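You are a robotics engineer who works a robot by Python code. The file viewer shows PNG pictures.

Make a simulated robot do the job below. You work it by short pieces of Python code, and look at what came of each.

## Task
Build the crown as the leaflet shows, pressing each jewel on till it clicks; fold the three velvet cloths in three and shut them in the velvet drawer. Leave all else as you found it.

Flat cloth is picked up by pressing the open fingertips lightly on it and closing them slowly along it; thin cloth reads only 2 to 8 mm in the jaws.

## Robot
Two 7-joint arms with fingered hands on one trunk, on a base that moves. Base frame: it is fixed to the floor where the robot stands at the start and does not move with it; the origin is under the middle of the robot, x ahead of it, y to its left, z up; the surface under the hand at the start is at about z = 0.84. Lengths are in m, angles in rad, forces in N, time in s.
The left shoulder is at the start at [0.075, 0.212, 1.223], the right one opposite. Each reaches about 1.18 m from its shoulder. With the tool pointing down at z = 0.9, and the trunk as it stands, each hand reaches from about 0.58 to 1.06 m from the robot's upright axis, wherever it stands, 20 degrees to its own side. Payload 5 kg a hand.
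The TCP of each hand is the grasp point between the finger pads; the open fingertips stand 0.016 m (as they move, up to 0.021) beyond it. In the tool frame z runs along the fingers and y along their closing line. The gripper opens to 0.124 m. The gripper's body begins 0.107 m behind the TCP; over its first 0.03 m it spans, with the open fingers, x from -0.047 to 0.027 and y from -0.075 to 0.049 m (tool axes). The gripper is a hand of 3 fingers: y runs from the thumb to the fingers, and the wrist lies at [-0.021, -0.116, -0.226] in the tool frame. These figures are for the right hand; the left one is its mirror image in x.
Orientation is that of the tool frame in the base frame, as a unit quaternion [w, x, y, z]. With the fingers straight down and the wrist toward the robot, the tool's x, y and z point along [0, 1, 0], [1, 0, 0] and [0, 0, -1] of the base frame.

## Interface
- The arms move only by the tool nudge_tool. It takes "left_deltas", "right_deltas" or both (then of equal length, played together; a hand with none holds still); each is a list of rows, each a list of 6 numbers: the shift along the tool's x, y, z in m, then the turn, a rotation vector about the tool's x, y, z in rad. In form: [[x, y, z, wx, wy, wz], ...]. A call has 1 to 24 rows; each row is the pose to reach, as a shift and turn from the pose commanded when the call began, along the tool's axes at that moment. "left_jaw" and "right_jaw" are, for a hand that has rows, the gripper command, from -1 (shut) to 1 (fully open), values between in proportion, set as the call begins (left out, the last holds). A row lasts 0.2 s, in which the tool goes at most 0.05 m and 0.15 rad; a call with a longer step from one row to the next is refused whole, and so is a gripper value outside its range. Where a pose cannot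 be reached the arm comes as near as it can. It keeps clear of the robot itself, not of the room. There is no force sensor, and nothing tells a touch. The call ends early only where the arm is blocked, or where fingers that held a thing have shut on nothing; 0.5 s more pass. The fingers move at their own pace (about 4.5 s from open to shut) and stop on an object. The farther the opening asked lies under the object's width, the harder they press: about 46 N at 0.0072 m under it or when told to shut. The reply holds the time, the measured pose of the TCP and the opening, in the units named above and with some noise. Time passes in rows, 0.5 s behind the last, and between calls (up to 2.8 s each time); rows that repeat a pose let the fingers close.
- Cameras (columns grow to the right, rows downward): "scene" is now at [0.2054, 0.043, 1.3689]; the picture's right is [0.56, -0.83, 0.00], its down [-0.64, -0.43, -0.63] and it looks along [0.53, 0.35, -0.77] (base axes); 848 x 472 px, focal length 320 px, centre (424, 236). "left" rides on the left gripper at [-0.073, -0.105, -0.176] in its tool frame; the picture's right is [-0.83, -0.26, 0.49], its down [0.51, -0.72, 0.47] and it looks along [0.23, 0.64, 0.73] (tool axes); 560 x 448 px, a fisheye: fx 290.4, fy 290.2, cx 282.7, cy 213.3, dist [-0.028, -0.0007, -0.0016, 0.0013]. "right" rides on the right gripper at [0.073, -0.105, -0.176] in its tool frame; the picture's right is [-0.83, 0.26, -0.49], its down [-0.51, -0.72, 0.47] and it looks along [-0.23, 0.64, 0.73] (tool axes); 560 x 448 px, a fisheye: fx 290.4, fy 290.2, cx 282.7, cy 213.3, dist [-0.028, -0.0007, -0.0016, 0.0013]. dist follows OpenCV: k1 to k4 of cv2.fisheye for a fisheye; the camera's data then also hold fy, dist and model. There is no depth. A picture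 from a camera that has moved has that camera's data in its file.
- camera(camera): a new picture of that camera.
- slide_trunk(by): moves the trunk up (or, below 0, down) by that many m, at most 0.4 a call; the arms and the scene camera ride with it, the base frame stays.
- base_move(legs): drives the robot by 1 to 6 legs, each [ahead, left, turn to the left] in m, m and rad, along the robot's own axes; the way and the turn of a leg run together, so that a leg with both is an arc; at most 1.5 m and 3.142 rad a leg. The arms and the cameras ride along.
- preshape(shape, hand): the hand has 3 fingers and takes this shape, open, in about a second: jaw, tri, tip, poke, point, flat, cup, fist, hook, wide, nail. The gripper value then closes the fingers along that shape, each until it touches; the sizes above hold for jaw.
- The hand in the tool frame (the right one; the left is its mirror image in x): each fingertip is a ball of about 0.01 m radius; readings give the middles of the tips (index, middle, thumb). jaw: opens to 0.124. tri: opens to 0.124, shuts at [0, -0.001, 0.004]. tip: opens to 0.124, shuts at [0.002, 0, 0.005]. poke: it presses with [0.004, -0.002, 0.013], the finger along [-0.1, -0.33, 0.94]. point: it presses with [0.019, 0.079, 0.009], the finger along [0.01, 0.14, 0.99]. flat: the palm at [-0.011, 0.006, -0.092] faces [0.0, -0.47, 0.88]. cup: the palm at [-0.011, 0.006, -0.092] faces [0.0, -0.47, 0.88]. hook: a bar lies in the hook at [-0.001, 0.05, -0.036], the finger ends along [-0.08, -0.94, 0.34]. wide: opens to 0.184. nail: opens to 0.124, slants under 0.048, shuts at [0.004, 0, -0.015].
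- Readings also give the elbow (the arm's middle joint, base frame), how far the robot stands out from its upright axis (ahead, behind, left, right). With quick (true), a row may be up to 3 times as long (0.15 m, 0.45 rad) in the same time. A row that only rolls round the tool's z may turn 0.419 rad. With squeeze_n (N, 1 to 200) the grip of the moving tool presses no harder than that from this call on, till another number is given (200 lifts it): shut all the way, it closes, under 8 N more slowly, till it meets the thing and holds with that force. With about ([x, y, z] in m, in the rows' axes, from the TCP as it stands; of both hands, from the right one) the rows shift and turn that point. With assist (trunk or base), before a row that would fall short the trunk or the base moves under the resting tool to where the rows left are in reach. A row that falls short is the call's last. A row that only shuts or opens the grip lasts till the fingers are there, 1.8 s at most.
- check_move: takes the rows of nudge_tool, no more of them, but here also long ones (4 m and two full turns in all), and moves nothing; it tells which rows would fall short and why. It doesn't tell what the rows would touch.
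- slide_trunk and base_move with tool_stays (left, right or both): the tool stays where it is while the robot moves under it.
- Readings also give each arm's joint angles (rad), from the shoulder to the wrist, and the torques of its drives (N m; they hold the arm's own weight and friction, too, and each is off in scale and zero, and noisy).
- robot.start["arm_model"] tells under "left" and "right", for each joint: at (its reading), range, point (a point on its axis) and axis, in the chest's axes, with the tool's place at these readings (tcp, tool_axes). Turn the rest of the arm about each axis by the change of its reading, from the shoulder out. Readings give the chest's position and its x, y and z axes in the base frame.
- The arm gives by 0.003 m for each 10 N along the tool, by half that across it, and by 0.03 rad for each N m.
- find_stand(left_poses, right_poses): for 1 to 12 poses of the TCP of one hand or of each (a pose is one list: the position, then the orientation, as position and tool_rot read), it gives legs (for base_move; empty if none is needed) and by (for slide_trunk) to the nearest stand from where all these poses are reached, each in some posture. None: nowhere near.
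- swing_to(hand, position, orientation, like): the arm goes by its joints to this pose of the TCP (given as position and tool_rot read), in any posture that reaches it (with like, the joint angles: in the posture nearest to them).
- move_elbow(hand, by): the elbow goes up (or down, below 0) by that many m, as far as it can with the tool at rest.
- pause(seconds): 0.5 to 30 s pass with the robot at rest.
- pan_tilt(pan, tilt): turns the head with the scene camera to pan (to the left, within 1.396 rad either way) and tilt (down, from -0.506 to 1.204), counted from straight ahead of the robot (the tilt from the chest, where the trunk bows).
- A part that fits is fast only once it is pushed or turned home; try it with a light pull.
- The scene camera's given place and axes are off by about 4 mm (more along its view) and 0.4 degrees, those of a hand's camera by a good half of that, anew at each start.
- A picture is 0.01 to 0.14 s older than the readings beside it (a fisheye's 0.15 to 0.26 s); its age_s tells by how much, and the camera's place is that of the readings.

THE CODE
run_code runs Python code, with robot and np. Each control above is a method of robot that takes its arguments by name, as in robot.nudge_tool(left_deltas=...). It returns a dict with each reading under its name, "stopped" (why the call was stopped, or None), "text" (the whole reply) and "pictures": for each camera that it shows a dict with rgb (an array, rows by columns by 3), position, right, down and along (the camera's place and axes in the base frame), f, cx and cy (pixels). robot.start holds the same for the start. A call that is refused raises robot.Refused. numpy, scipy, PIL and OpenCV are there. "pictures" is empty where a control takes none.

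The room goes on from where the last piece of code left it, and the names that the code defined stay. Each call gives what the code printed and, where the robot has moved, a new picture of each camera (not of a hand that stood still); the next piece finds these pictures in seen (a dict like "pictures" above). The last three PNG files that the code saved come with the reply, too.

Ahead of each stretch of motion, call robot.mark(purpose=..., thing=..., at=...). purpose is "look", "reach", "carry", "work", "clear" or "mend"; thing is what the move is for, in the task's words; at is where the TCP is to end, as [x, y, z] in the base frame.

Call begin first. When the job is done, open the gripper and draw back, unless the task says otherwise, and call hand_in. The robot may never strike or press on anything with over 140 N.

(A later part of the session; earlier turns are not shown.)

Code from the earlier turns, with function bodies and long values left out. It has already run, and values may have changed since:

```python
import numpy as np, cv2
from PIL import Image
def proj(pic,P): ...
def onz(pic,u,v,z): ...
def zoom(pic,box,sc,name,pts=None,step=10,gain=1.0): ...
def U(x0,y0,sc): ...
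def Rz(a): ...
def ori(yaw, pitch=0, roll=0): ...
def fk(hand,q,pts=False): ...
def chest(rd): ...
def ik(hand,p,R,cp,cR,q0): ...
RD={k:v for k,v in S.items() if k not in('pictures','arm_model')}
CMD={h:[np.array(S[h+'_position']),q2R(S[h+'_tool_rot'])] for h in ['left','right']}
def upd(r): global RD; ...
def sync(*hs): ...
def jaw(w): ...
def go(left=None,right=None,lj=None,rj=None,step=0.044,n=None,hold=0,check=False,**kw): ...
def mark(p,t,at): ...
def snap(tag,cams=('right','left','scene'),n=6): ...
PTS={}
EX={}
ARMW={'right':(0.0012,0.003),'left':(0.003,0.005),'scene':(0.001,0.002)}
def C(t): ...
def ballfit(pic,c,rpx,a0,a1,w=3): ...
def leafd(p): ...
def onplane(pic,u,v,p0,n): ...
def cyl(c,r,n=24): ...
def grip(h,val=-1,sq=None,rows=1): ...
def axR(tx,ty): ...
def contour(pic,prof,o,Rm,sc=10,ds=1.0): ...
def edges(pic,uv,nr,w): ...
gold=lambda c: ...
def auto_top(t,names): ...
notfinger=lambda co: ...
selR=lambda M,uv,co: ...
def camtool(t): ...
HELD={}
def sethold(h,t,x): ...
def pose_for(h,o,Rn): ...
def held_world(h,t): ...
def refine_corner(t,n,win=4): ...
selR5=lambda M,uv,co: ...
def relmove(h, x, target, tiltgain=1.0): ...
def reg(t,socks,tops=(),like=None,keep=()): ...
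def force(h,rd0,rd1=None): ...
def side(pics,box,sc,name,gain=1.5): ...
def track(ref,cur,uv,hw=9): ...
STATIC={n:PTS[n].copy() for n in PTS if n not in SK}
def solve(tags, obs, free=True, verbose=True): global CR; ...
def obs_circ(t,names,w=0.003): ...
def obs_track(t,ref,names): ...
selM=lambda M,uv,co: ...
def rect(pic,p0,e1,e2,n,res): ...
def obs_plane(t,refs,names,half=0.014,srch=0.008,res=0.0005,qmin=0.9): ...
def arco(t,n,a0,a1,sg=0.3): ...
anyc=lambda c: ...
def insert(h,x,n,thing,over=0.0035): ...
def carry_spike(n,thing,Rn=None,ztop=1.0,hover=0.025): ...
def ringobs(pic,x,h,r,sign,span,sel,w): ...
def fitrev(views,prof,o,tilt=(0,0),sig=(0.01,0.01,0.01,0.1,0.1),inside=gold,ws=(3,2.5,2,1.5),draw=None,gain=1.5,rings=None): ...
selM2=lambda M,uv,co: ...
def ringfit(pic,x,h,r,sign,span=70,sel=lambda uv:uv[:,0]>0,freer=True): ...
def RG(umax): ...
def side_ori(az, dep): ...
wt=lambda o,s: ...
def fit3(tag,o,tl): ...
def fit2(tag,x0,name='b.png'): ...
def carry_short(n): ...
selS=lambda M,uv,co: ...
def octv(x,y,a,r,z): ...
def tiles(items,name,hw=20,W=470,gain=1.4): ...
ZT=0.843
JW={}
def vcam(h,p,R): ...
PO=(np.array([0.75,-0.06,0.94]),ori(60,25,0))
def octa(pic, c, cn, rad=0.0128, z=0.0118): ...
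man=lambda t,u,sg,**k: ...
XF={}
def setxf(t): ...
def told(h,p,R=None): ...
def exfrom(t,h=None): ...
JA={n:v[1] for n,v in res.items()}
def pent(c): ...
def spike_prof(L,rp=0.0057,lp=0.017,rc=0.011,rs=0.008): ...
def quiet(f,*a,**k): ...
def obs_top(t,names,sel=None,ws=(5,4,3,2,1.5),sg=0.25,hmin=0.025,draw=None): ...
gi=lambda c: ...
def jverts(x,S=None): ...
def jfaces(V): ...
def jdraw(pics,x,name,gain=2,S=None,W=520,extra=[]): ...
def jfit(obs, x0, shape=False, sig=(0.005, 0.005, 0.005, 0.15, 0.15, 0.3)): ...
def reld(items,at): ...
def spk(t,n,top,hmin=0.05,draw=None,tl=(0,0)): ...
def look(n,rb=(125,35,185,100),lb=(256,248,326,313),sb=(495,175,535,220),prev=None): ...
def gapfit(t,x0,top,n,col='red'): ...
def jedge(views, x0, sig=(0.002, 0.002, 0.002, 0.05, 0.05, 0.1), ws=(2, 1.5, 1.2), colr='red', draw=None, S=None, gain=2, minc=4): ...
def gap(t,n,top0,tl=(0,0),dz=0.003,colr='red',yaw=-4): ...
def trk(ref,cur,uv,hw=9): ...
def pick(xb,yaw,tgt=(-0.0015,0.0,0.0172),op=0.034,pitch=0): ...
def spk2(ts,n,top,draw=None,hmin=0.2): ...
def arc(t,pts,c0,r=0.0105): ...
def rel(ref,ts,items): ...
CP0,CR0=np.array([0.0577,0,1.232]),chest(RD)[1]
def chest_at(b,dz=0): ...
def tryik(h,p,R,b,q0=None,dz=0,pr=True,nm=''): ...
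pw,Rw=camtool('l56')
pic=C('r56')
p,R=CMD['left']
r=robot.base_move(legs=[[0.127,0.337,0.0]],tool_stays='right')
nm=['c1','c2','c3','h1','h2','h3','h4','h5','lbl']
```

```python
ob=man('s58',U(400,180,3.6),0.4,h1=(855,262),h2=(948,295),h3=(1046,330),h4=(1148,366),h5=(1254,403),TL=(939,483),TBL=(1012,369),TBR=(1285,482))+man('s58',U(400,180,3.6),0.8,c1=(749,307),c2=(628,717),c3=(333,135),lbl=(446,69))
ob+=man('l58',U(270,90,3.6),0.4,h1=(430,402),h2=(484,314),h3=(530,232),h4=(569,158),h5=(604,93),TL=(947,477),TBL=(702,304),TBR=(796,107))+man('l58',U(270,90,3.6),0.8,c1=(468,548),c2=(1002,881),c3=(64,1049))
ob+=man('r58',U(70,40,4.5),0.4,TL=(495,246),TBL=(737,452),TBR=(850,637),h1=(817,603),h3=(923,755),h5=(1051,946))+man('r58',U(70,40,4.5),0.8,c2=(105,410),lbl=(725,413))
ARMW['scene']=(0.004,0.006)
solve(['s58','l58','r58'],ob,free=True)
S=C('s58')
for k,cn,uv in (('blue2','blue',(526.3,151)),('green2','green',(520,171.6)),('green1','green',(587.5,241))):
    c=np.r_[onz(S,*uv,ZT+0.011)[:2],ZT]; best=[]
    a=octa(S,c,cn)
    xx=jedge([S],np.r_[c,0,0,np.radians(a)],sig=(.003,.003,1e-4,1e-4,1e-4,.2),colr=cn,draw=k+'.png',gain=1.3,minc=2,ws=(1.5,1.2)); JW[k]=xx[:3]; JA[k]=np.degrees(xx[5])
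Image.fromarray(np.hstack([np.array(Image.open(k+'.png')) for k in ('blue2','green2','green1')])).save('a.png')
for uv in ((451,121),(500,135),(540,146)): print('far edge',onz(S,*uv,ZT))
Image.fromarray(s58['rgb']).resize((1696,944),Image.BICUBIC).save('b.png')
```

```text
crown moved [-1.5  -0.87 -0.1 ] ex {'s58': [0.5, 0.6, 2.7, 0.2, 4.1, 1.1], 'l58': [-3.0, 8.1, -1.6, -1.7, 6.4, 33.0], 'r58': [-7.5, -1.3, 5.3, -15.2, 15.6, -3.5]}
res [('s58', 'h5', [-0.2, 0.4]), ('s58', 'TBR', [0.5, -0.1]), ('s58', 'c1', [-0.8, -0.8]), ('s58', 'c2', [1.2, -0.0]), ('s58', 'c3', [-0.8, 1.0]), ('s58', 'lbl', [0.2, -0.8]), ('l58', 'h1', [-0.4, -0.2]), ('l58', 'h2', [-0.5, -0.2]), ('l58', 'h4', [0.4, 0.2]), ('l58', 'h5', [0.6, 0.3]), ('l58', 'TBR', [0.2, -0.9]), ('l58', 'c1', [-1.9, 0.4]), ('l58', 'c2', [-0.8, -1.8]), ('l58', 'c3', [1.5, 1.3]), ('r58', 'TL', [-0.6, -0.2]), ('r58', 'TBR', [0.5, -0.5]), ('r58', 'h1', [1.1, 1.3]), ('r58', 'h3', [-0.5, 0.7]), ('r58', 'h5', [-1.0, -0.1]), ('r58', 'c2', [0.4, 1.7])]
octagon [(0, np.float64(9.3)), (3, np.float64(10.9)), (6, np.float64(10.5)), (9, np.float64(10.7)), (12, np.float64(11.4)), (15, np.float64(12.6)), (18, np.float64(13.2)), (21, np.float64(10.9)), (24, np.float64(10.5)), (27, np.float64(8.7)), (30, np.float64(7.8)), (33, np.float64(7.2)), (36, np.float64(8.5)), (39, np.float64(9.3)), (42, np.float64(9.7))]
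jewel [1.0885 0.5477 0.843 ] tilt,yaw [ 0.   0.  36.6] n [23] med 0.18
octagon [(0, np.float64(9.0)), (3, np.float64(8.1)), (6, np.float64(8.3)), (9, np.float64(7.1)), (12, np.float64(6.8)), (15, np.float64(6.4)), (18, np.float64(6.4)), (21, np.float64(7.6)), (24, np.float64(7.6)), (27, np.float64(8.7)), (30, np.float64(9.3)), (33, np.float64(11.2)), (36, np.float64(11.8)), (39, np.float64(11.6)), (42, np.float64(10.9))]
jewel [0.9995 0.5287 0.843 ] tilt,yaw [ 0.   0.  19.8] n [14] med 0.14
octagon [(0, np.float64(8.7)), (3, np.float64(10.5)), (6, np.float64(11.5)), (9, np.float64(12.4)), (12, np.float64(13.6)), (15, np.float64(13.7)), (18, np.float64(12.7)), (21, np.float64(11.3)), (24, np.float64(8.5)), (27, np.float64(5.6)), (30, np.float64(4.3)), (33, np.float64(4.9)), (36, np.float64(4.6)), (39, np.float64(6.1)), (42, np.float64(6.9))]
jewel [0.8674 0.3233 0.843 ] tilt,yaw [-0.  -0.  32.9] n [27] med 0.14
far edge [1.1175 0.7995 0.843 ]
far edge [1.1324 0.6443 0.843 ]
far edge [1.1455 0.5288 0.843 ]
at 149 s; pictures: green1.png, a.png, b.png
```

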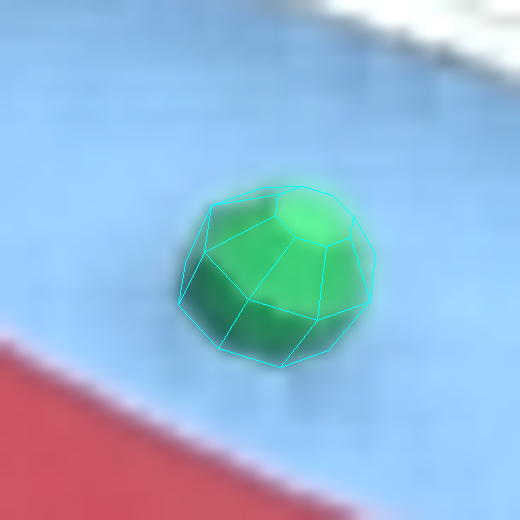

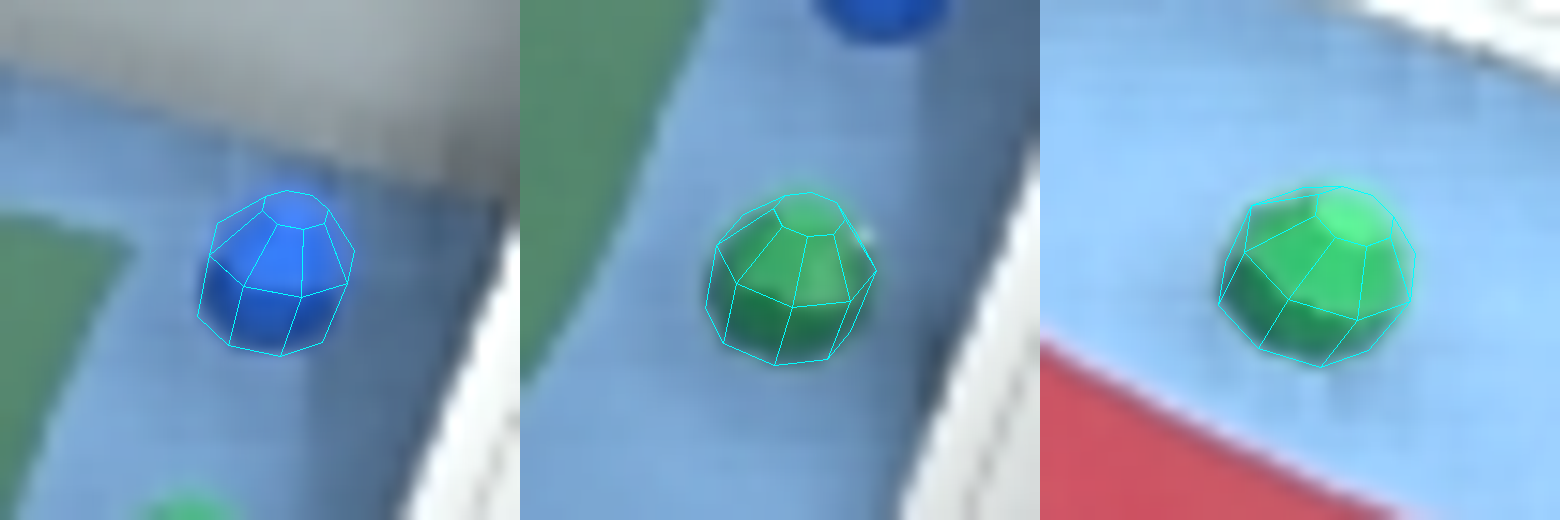

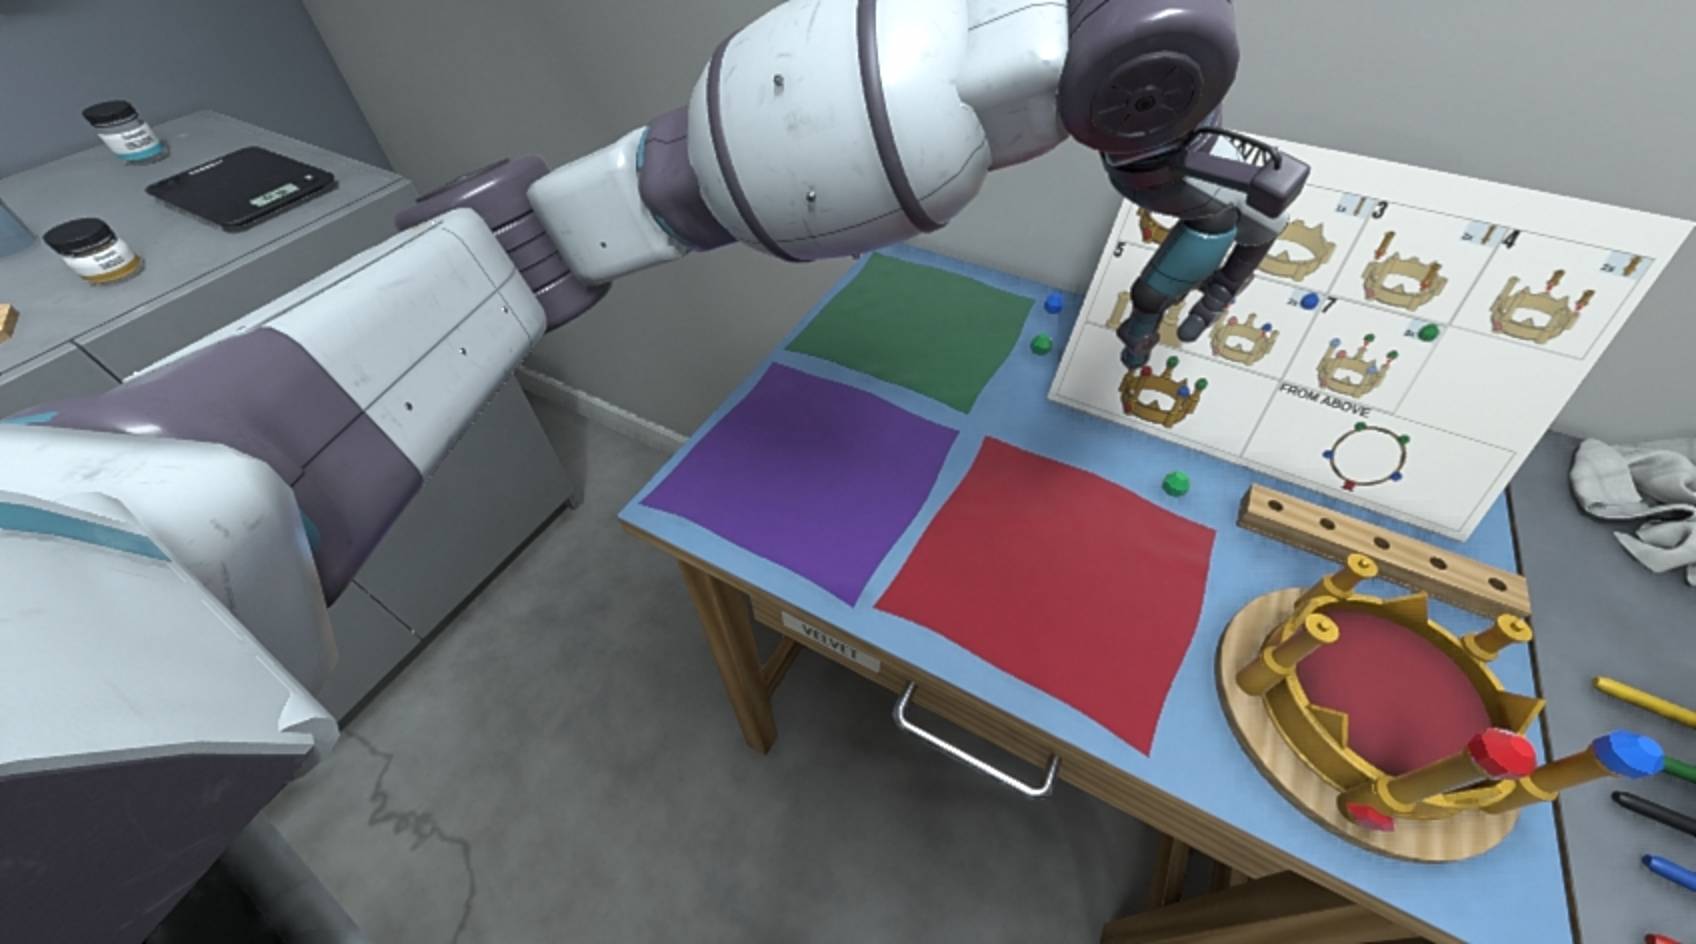

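```python
setxf('l51')
b=JW['blue2']; RB=ori(-77,3,6)
mark('reach','blue jewel',[b[0],b[1],0.86])
wp=[told('left',[0.88,0.55,1.02],ori(-50,1,3)),told('left',[0.98,0.60,0.965],ori(-70,3,5)),told('left',[1.068,0.57,0.905],RB)]
go(left=wp,check=True)
go(left=wp)
snap(59); exfrom('l59'); EX['s59']=EX['s58'].copy()
zoom(l59,(180,100,420,350),4.2,'a.png',gain=1.6,pts=[proj(C('l59'),JW[k]+[0,0,0.0219]) for k in ('blue2','green2')],step=20)
zoom(s59,(430,40,630,200),6,'b.png',gain=1.2)
```

```text
11 rows: every row is in reach
left fingertips at the last pose, as now bent (base frame): [[1.083, 0.515, 0.903], [1.083, 0.554, 0.964], [1.072, 0.575, 0.902]]
t 151.6
left pos [1.077  0.5452 0.9063] err mm [-1.0285  0.4569 -0.1027] rot err deg [0.02 0.21 0.11] open 0.0426
at 152 s; pictures: scene, left, a.png, b.png
```

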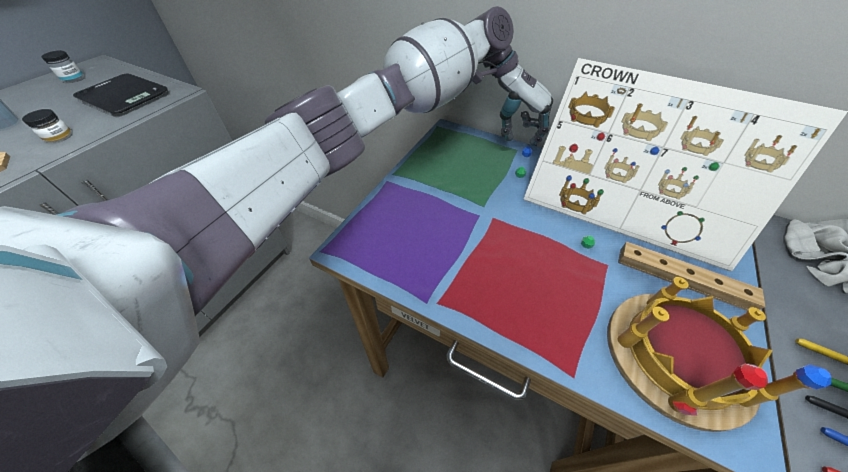

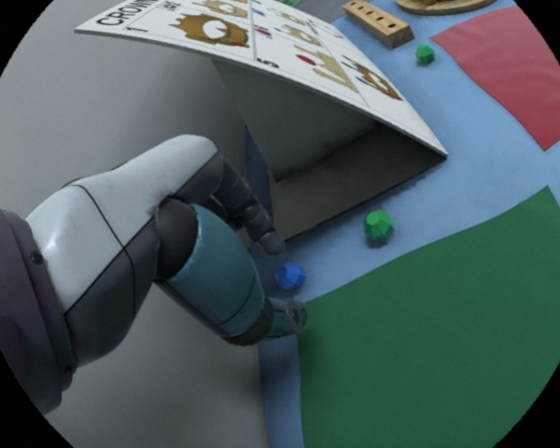

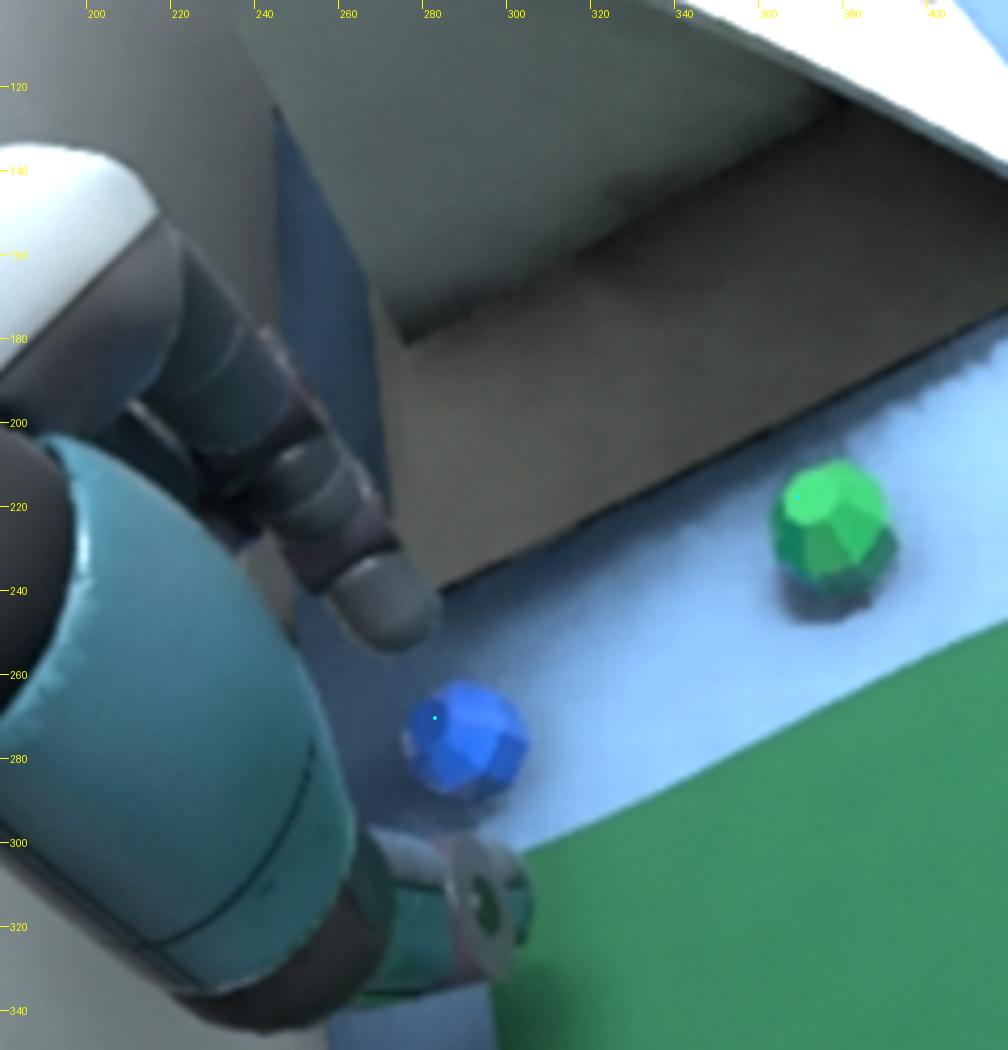

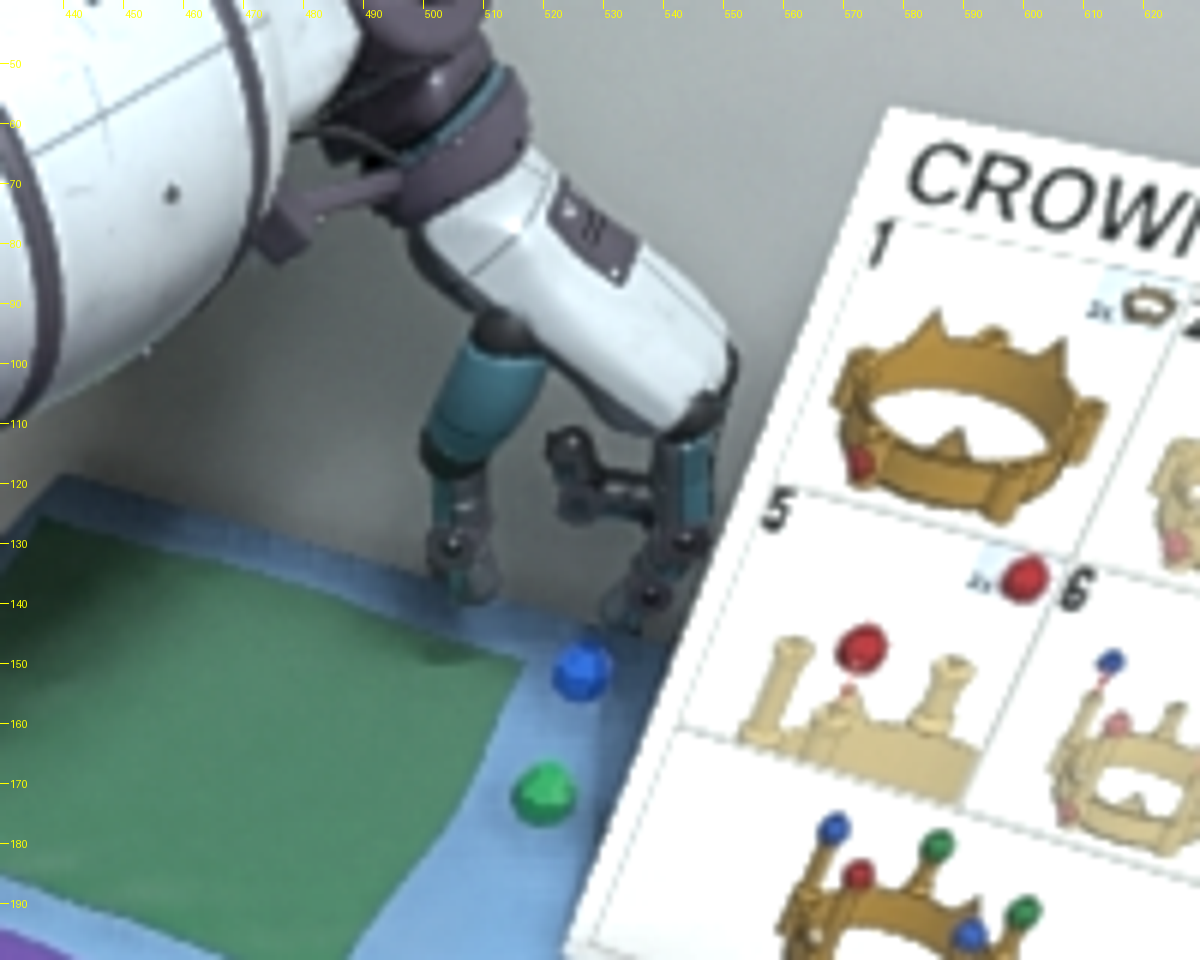

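```python
print({n:proj(C('l59'),STATIC[n]).round(1).tolist() for n in ['c1','c3','h1','h2','lbl']})
zoom(l59,(380,0,560,200),5,'b.png',gain=1.3,pts=[proj(C('l59'),STATIC[n]) for n in ['c1','c3','h1','h2','lbl']],step=20)
# more fixed points from the head picture: green cloth corner
S=C('s58'); STATIC['gc1']=onz(S,483.4,206.7,ZT+0.001); print(STATIC['gc1'],onz(S,517.2,149.3,ZT+0.001))
```

```text
{'c1': [423.2, 38.9], 'c3': [541.3, 146.8], 'h1': [386.1, 27.8], 'h2': [374.5, 20.6], 'lbl': [439.9, 156.4]}
[0.8445 0.5524 0.844 ] [1.0944 0.5752 0.844 ]
at 152 s; pictures: b.png
```

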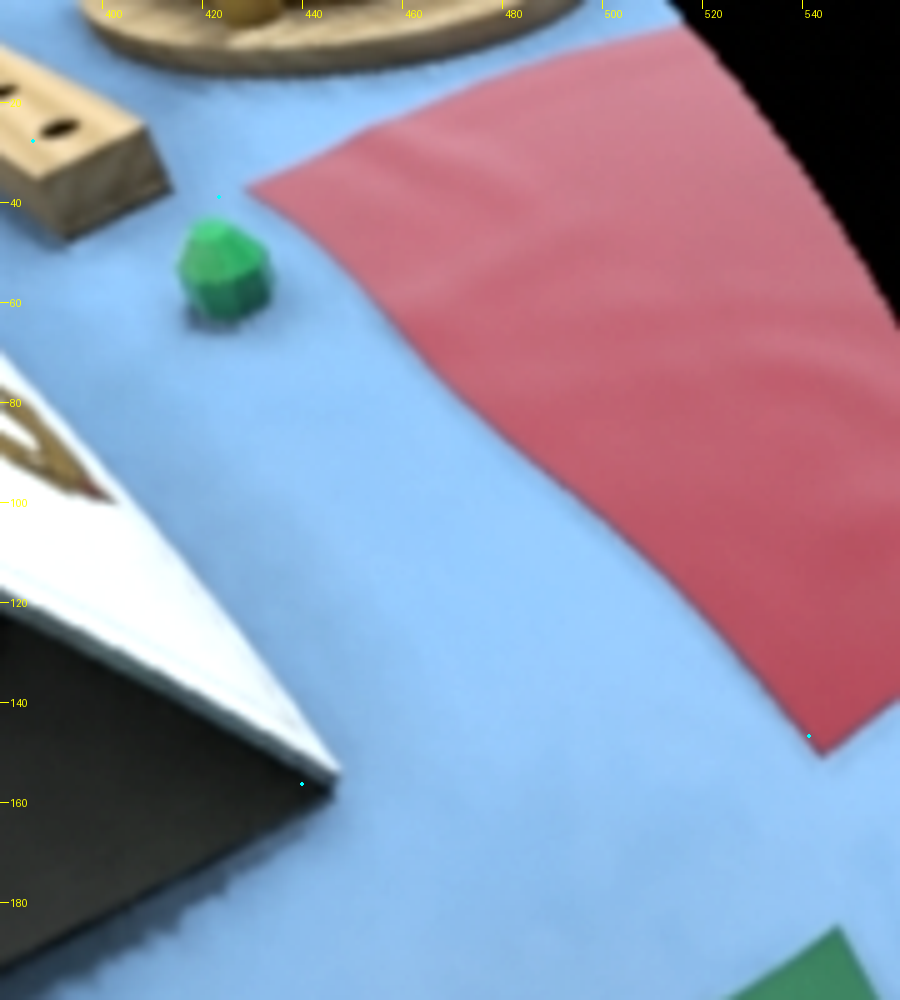

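```python
for k in ('blue2','green2','green1'): STATIC['j'+k]=JW[k]+[0,0,0.0219]
ob=man('l59',U(380,0,5),0.6,h1=(60,129),c1=(244,189),c3=(823,759),lbl=(342,770),gc1=(839,924),jgreen1=(212,228))+man('l59',U(180,100,4.2),0.6,jblue2=(433,718),jgreen2=(812,500))
solve(['l59'],ob,free=False)
XJ={}
for k,cn,uv in (('blue2','blue',U(180,100,4.2)(433,718)),('green2','green',U(180,100,4.2)(812,500))):
    c=np.r_[onz(C('l59'),*uv,ZT+0.0219)[:2],ZT]; a=octa(C('l59'),c,cn)
    XJ[k]=jedge([C('l59')],np.r_[c,0,0,np.radians(a)],sig=(.003,.003,1e-4,1e-4,1e-4,.2),colr=cn,draw=k+'.png',gain=1.5,minc=2)
Image.fromarray(np.hstack([np.array(Image.open(k+'.png')) for k in ('blue2','green2')])).save('a.png')
pw,Rw=camtool('l59'); print(pw,Rw.round(3),RD['left_position'])
for uv in ((245,125),(257,345),(262,420),(249,250)): print('wall foot',onz(C('l59'),*uv,ZT))
for uv in ((285,240),(250,253),(400,183)): print('base plate',onz(C('l59'),*uv,ZT))
```

```text
crown moved [0. 0. 0.] ex {'l59': [-8.1, 16.9, -4.7, 3.9, 11.3, 41.5]}
res [('l59', 'h1', [-0.4, 0.1]), ('l59', 'c3', [3.6, -1.6]), ('l59', 'lbl', [-2.6, 3.1]), ('l59', 'gc1', [0.0, 1.3]), ('l59', 'jgreen1', [-0.3, -0.4]), ('l59', 'jgreen2', [0.1, -0.7])]
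octagon [(0, np.float64(15.7)), (3, np.float64(18.0)), (6, np.float64(19.7)), (9, np.float64(20.7)), (12, np.float64(20.2)), (15, np.float64(18.3)), (18, np.float64(17.6)), (21, np.float64(15.8)), (24, np.float64(15.4)), (27, np.float64(13.4)), (30, np.float64(16.1)), (33, np.float64(15.7)), (36, np.float64(16.7)), (39, np.float64(14.4)), (42, np.float64(14.2))]
jewel [1.0898 0.5484 0.843 ] tilt,yaw [-0.   0.  34.4] n [149] med 0.21
octagon [(0, np.float64(27.4)), (3, np.float64(24.6)), (6, np.float64(25.7)), (9, np.float64(21.9)), (12, np.float64(18.5)), (15, np.float64(16.7)), (18, np.float64(15.6)), (21, np.float64(18.8)), (24, np.float64(22.7)), (27, np.float64(24.9)), (30, np.float64(26.9)), (33, np.float64(26.7)), (36, np.float64(30.9)), (39, np.float64(32.4)), (42, np.float64(30.4))]
jewel [0.9997 0.5287 0.843 ] tilt,yaw [-0.   0.  16.9] n [93] med 0.2
[1.0707 0.5674 0.9   ] [[ 0.966  0.241  0.095]
 [ 0.245 -0.969 -0.023]
 [ 0.087  0.046 -0.995]] [1.077, 0.5452, 0.9063]
wall foot [1.1697 0.2537 0.843 ]
wall foot [1.1366 0.6073 0.843 ]
wall foot [1.1327 0.683  0.843 ]
wall foot [1.1483 0.4983 0.843 ]
base plate [1.0992 0.5027 0.843 ]
base plate [1.1467 0.5026 0.843 ]
base plate [0.9705 0.4905 0.843 ]
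at 152 s; pictures: blue2.png, green2.png, a.png
```

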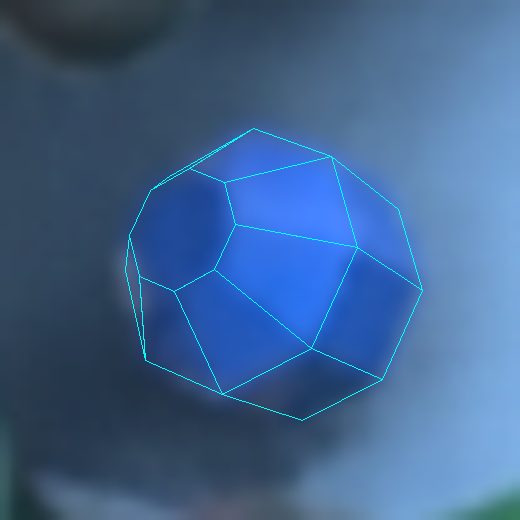

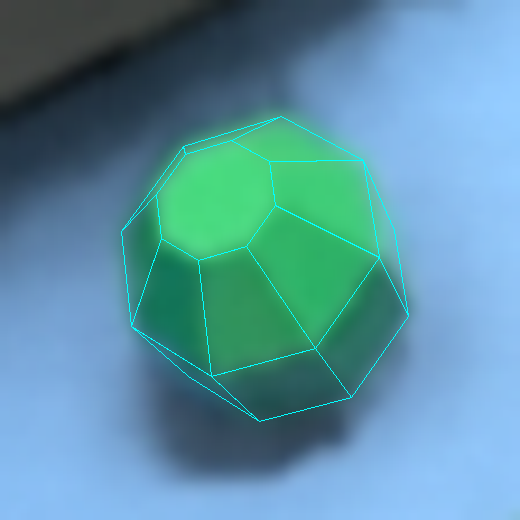

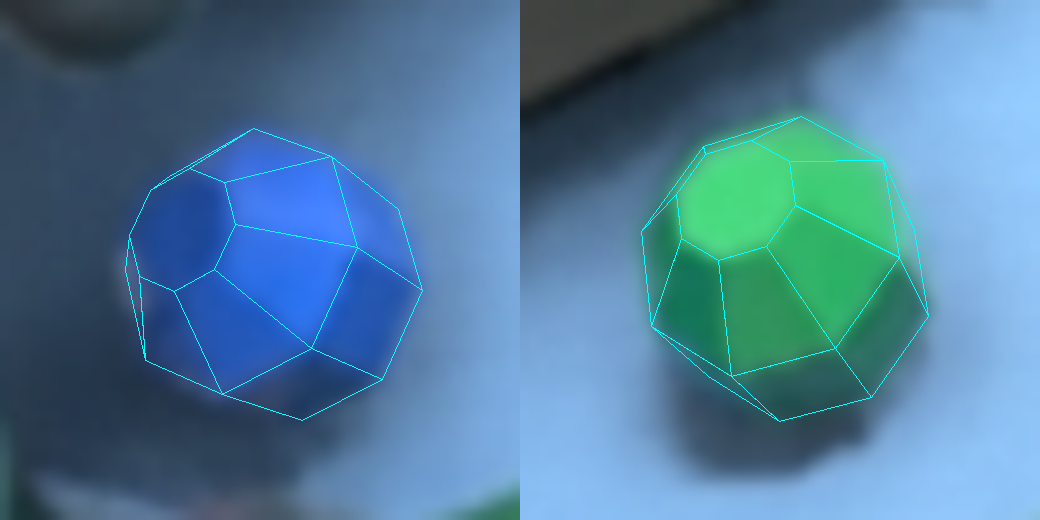

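```python
setxf('l59'); xb=XJ['blue2']; RB=ori(-78,0,5)
def pinch_pose(xb,R,tgt=(-0.0012,0.0,0.005),h=0.0122):
    return xb[:3]+[0,0,h]-R@np.array(tgt)
pw=pinch_pose(xb,RB)
go(left=[told('left',pw+[-0.002,0.002,0.028],RB),told('left',pw+[0,0,0.014],RB)],lj=jaw(0.036),step=0.015)
snap(60); exfrom('l60'); EX['s60']=EX['s58'].copy()
xb2=jedge([C('l59'),C('l60')],xb,sig=(.003,.003,.003,1e-4,1e-4,.2),colr='blue',draw='a.png',gain=1.5,minc=2,ws=(3,2,1.5,1.2))
pw,Rw=camtool('l60'); print('in tool',Rw.T@(xb2[:3]-pw),pw)
tp=[pw+Rw@np.array(t) for t in RD['left_fingertips']]
zoom(s60,(490,110,560,180),12,'b.png',gain=1.5,pts=[proj(C('s60'),t) for t in tp]+[proj(C('s60'),xb2[:3]+[0,0,0.0219])])
```

```text
t 152.8
left pos [1.0961 0.5261 0.8815] err mm [-0.2545  0.6511  0.5526] rot err deg [-0.03 -0.02  0.24] open 0.0346
jewel [1.0888 0.549  0.8449] tilt,yaw [-0.  -0.  35.5] n [150, 153] med 0.34
in tool [-0.0042 -0.0001  0.0297] [1.0903 0.5492 0.8749]
at 153 s; pictures: scene, left, a.png, b.png
```

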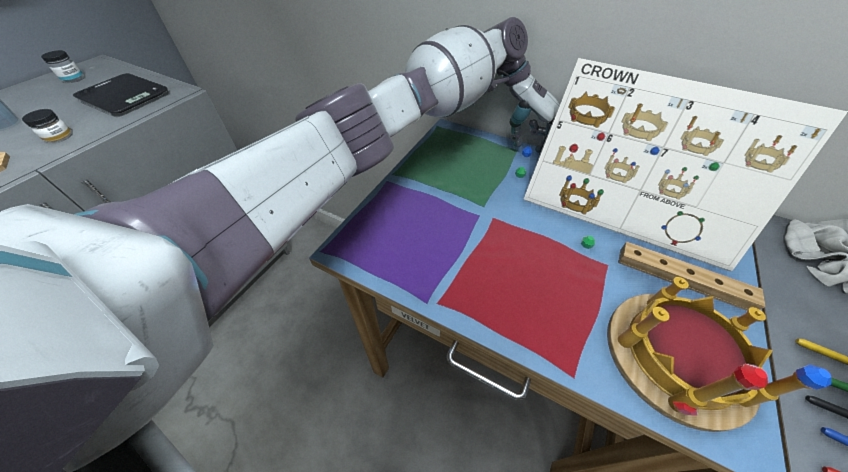

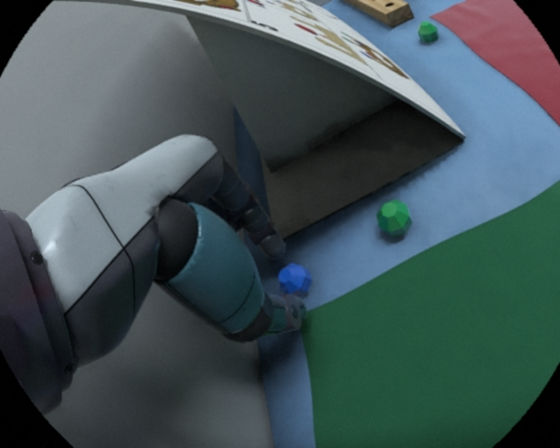

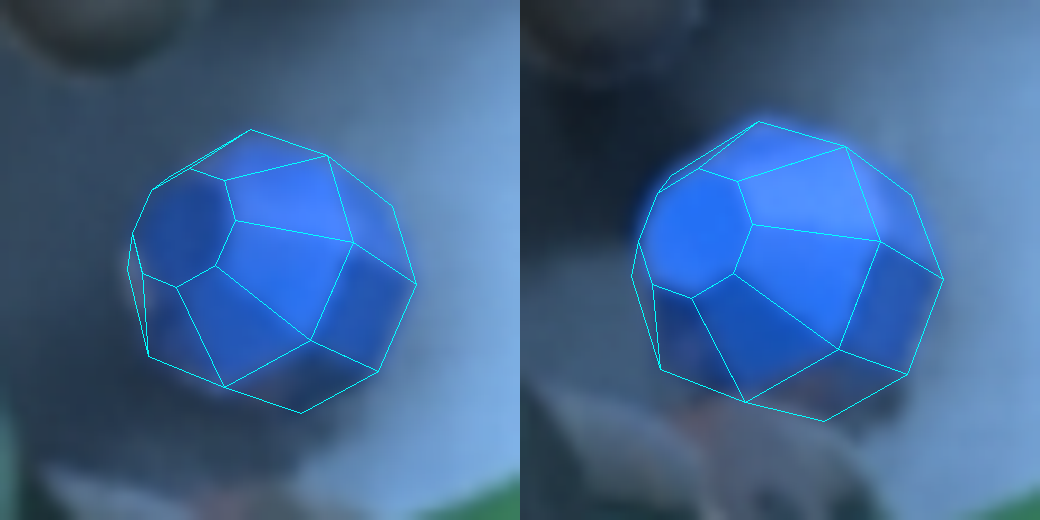

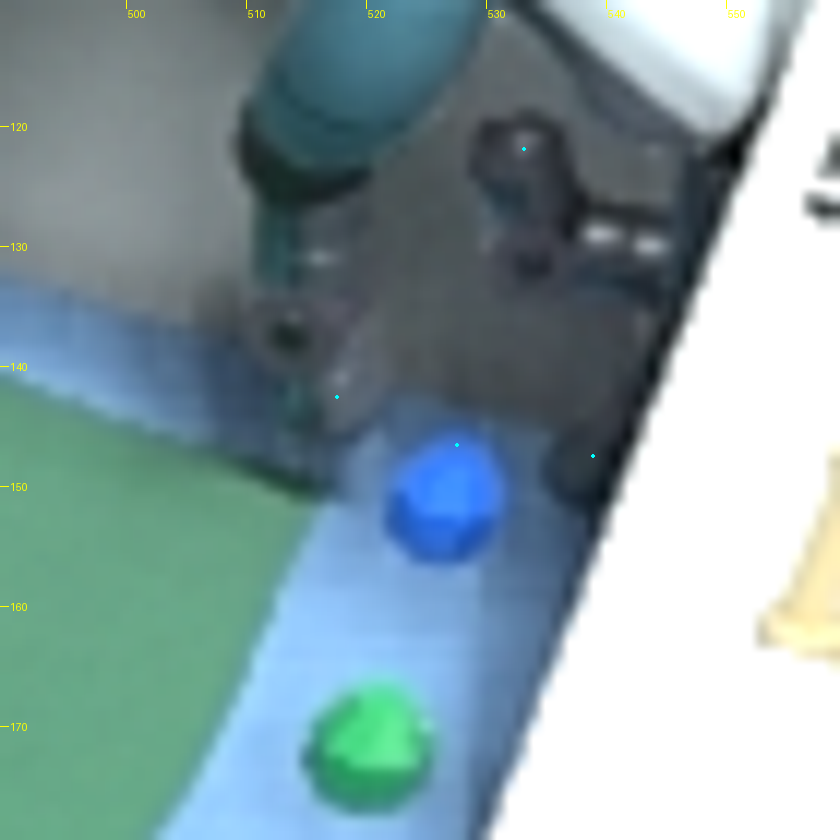

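```python
xb=np.r_[1.0895,0.5487,0.8435,0,0,xb2[5]]
p,R=CMD['left']; dlt=pinch_pose(xb,RB)-camtool('l60')[0]; print(dlt)
go(left=[p+dlt],step=0.01)
grip('left',-1,20)
snap(61); exfrom('l61')
xh=jedge([C('l61')],xb,sig=(.003,.003,1e-4,.02,.02,.2),colr='blue',draw='a.png',gain=1.5,minc=2,ws=(3,2,1.5,1.2))
sethold('left','l61',xh[:5])
```

```text
[-0.0001 -0.0004 -0.0141]
t 154.0
left pos [1.0954 0.5255 0.868 ] err mm [-0.8952  0.4257  1.1315] rot err deg [-0.13 -0.14  0.24] open 0.035
t 155.5
left pos [1.0958 0.5245 0.8685] err mm [-0.4952 -0.5743  1.6315] rot err deg [-0.36 -0.16  0.22] open 0.0148
[[-0.0024, 0.0177, 0.0063], [0.0125, -0.0056, -0.0633], [0.0009, -0.0203, 0.0028]]
jewel [1.0896 0.5467 0.8435] tilt,yaw [-2.1  0.  28.9] n [139] med 0.23
held (array([-0.0022,  0.0008,  0.0182]), array([ 0.0973, -0.0291, -0.9948]))
at 156 s; pictures: scene, left, a.png
```

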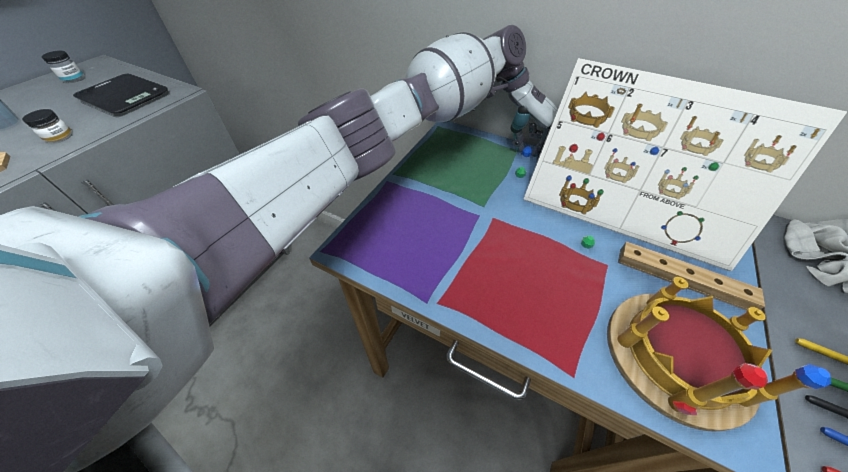

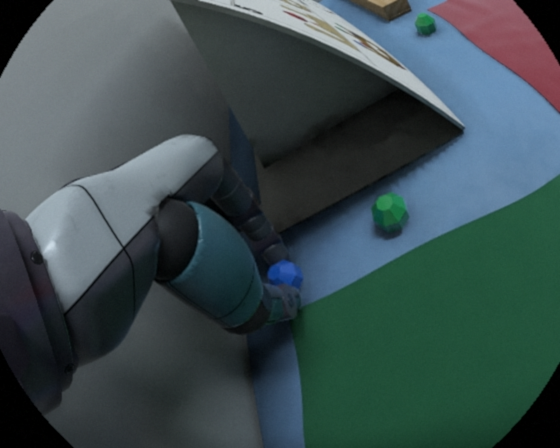

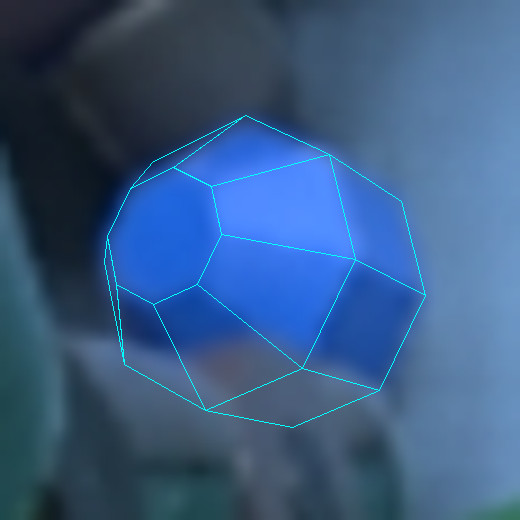

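```python
TP={}
for n in ('L','BL','BR'):
    TP[n],tl=spk2(['r58','l58','s58'],n,PTS['T'+n]); print(n,TP[n],np.degrees(tl))
XF_far=XF['left']
w1=[told('left',[1.085,0.552,0.885],RB),told('left',[1.04,0.59,0.93],ori(-75,0,5)),told('left',[0.90,0.55,0.99],ori(-58,0,5))]
setxf('l58')
HELD['left']=(HELD['left'][0],np.array([0.092,-0.015,-0.9956]))
ph,Rh=pose_for('left',TP['L']+[0,0,0.016],ori(-30,0,5))
mark('carry','blue jewel',ph)
wp=w1+[told('left',ph+[0.025,0.05,0.035],Rh),told('left',ph,Rh)]
go(left=wp,check=True)
go(left=wp)
look(62,rb=(150,55,220,130),sb=(635,270,705,350),prev=58)
```

```text
fit o [0.6838 0.2139 0.8981] tilt deg [-0.35 -0.8 ] sd mm/deg [0.21 0.32 0.18 0.39 0.26] n [78, 59, 55] med 0.27
L [0.683  0.2143 0.9596] [-0.3451 -0.7961]
fit o [0.7807 0.1862 0.8978] tilt deg [ 0.2  -0.97] sd mm/deg [0.46 0.56 0.23 1.12 0.88] n [40, 39, 32] med 0.31
BL [0.78   0.1861 0.9348] [ 0.1958 -0.965 ]
fit o [0.7834 0.0853 0.8979] tilt deg [-0.45  0.61] sd mm/deg [0.37 0.45 0.17 0.9  0.71] n [50, 44, 48] med 0.31
BR [0.7838 0.0855 0.9349] [-0.4522  0.6136]
17 rows: every row is in reach
left fingertips at the last pose, as now bent (base frame): [[0.696, 0.197, 0.989], [0.682, 0.216, 1.059], [0.665, 0.219, 0.993]]
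t 160.0
left pos [0.6818 0.2073 0.9955] err mm [-0.2741 -0.2258  0.2702] rot err deg [-0.15  0.02  0.02] open 0.0144
at 160 s; pictures: scene, left, a.png
```

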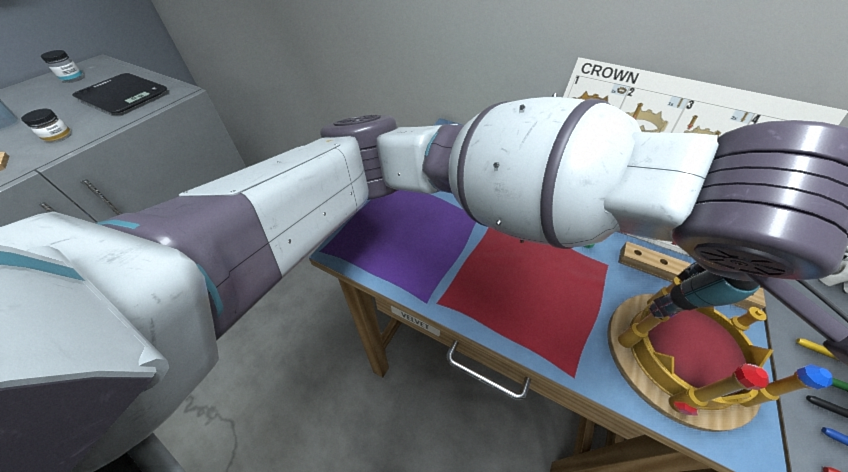

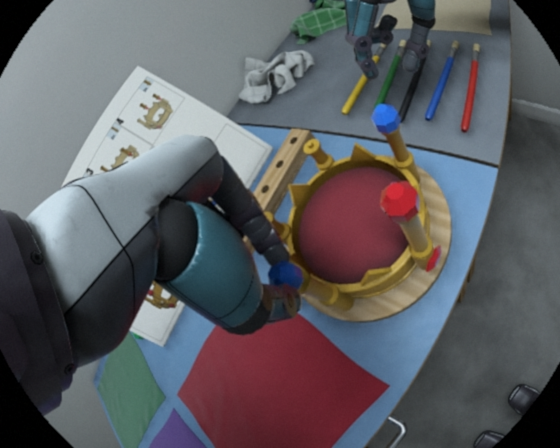

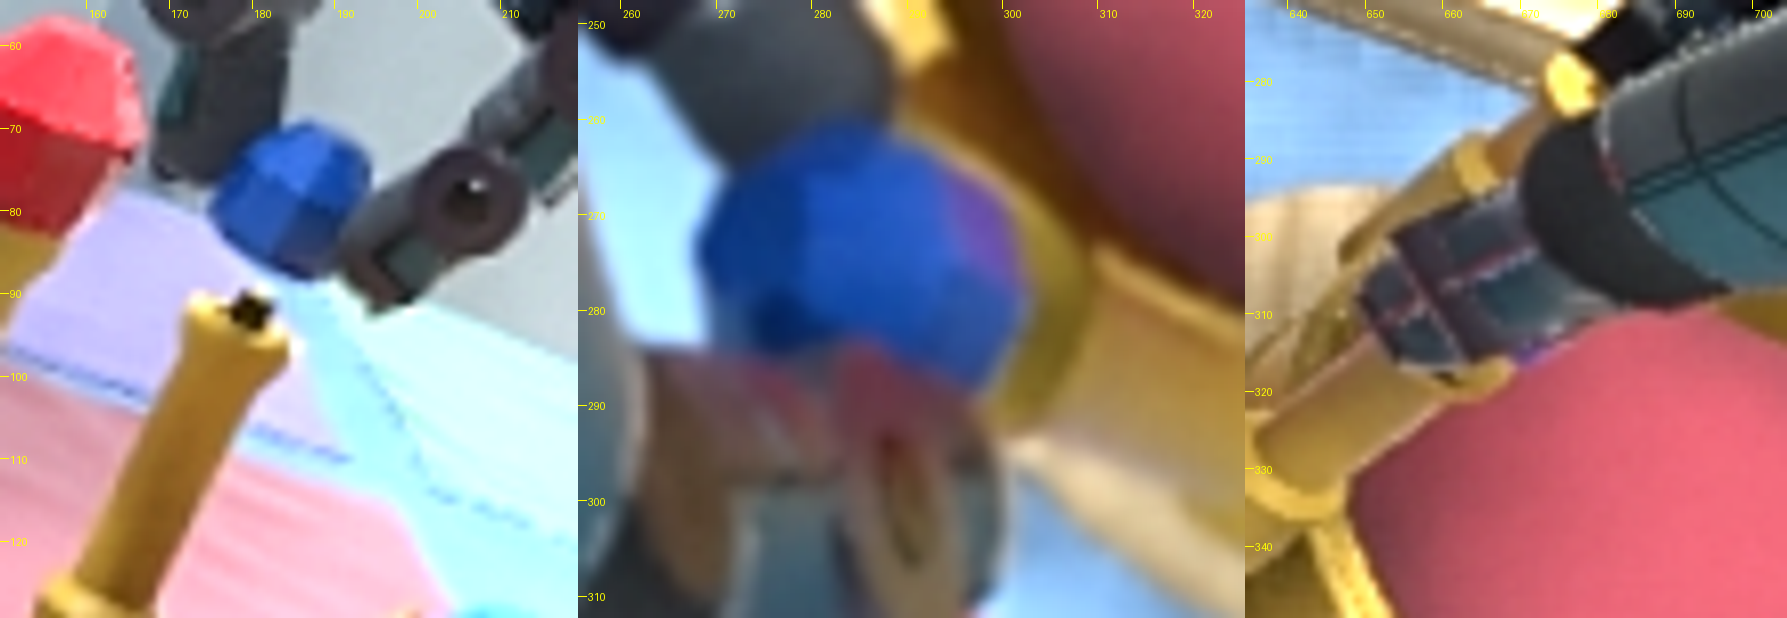

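```python
def lpts(pts,x0,lb=(256,248,326,313)):
    k=620/(lb[3]-lb[1]); return [((X-x0)/k+lb[0]-.5,Y/k+lb[1]-.5) for X,Y in pts]
def offs(n,name,a,colr,yaw,dz=0.014,reg=('TBR',)):
    lt,rt=f'l{n}',f'r{n}'; top=TP[name]
    c=arc(lt,a,top); ob=[(lt,'T'+name,proj(C(lt),c),0.3)]+obs_circ(lt,['h3','h4','h5'],w=0.005)
    solve([lt],ob,free=False)
    tl_=arc(lt,a,top); o,ti=held_world('left',lt)
    xl=jedge([C(lt)],np.r_[o,ti,np.radians(yaw)],sig=(.002,.002,1e-4,.015,.015,.2),colr=colr,draw='j1.png',minc=2)
    tr=spk(rt,name,top,draw='j3.png')
    xr=jedge([C(rt)],np.r_[tr+xl[:3]-tl_,xl[3:]],sig=(.003,1e-4,.003,.02,.03,.1),colr=colr,draw='j2.png',ws=(3,2,1.5,1.2))
    Image.fromarray(np.hstack([np.array(Image.open(f).resize((520,520))) for f in ('j1.png','j2.png','j3.png')])).save('a.png')
    import os; [os.remove(f) for f in ('j1.png','j2.png','j3.png')]
    print('left cam alone',(xl[:3]-tl_)*1000)
    return reld([(rt,xr[:3],tr),(lt,xl[:3],tl_)],top)
for n in TP: PTS['T'+n]=TP[n]
a=lpts(((1030,185),(1070,232),(1090,280),(1085,335),(1060,388),(1020,427)),578)
d=offs(62,'L',a,'blue',29+48-45)
```

```text
arc res mm [ 1.32 -0.37 -0.31 -0.27  0.21  0.95]
skip l62 h4 0.0058 0.77 23
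skip l62 h5 0.0203 0.52 17
crown moved [-0. -0.  0.] ex {'l62': [2.6, 7.3, -1.8, -2.5, 18.0, 18.3]}
res []
arc res mm [ 1.18 -0.36 -0.27 -0.25  0.17  0.85]
jewel [0.6807 0.2167 0.9729] tilt,yaw [-0.2  1.1 31.5] n [79] med 0.22
fit o [0.6843 0.2228 0.8946] tilt deg [-0.13 -0.03] sd mm/deg [1.06 4.22 1.13 0.57 0.33] n [78] med 0.13
jewel [0.6814 0.2249 0.971 ] tilt,yaw [-0.   2.8 36.3] n [64] med 0.21
left cam alone [-2.0259  1.9571 13.3138]
jewel - top mm [-2.6   2.   14.61] res px [ 0.05 -0.01  0.02  0.02]
at 160 s; pictures: a.png
```

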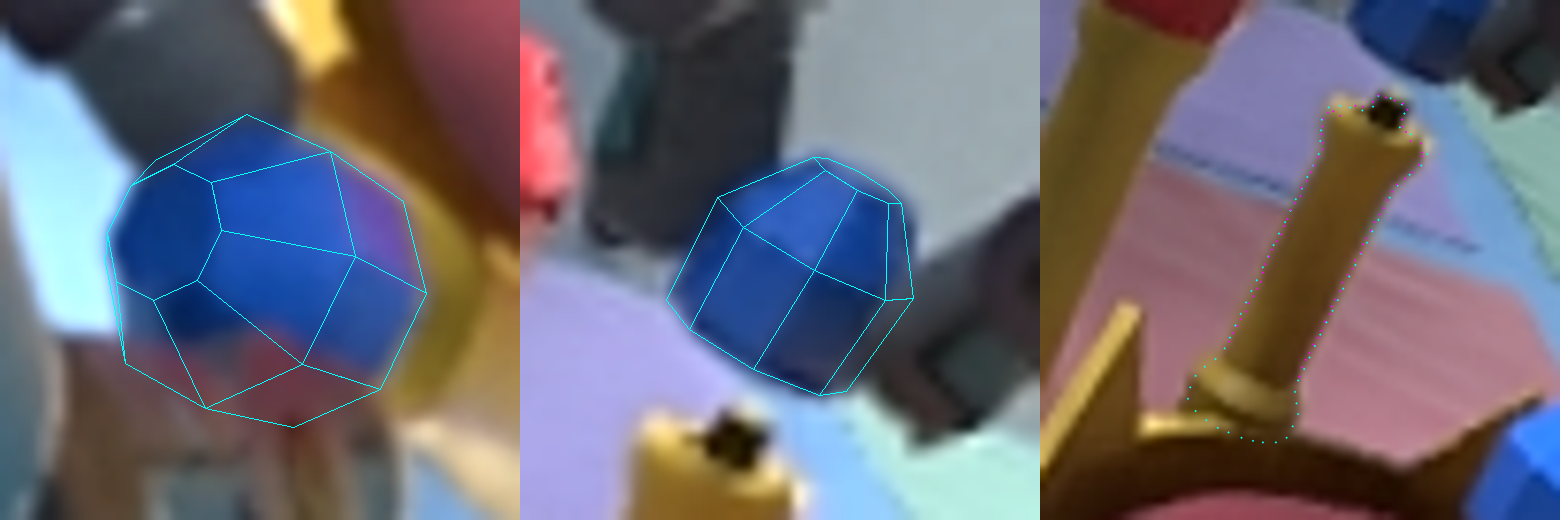

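```python
c=arc('l62',a[1:],TP['L'])
th=np.linspace(0,2*np.pi,40); ring=lambda c,r:c+np.c_[r*np.cos(th),r*np.sin(th),0*th]
zoom(l62,(270,250,350,320),12,'a.png',gain=1.7,pts=list(proj(C('l62'),ring(c,0.0105)))+list(proj(C('l62'),ring(c-[0,0,0.03],0.0075)))+list(proj(C('l62'),ring(c-[0,0,0.058],0.0105))))
print(c,arc('l62',a,TP['L']))
```

```text
arc res mm [ 0.2   0.05 -0.23 -0.13  0.31]
arc res mm [ 1.18 -0.36 -0.27 -0.25  0.17  0.85]
[0.6825 0.2154 0.9596] [0.6827 0.2147 0.9596]
at 160 s; pictures: a.png
```

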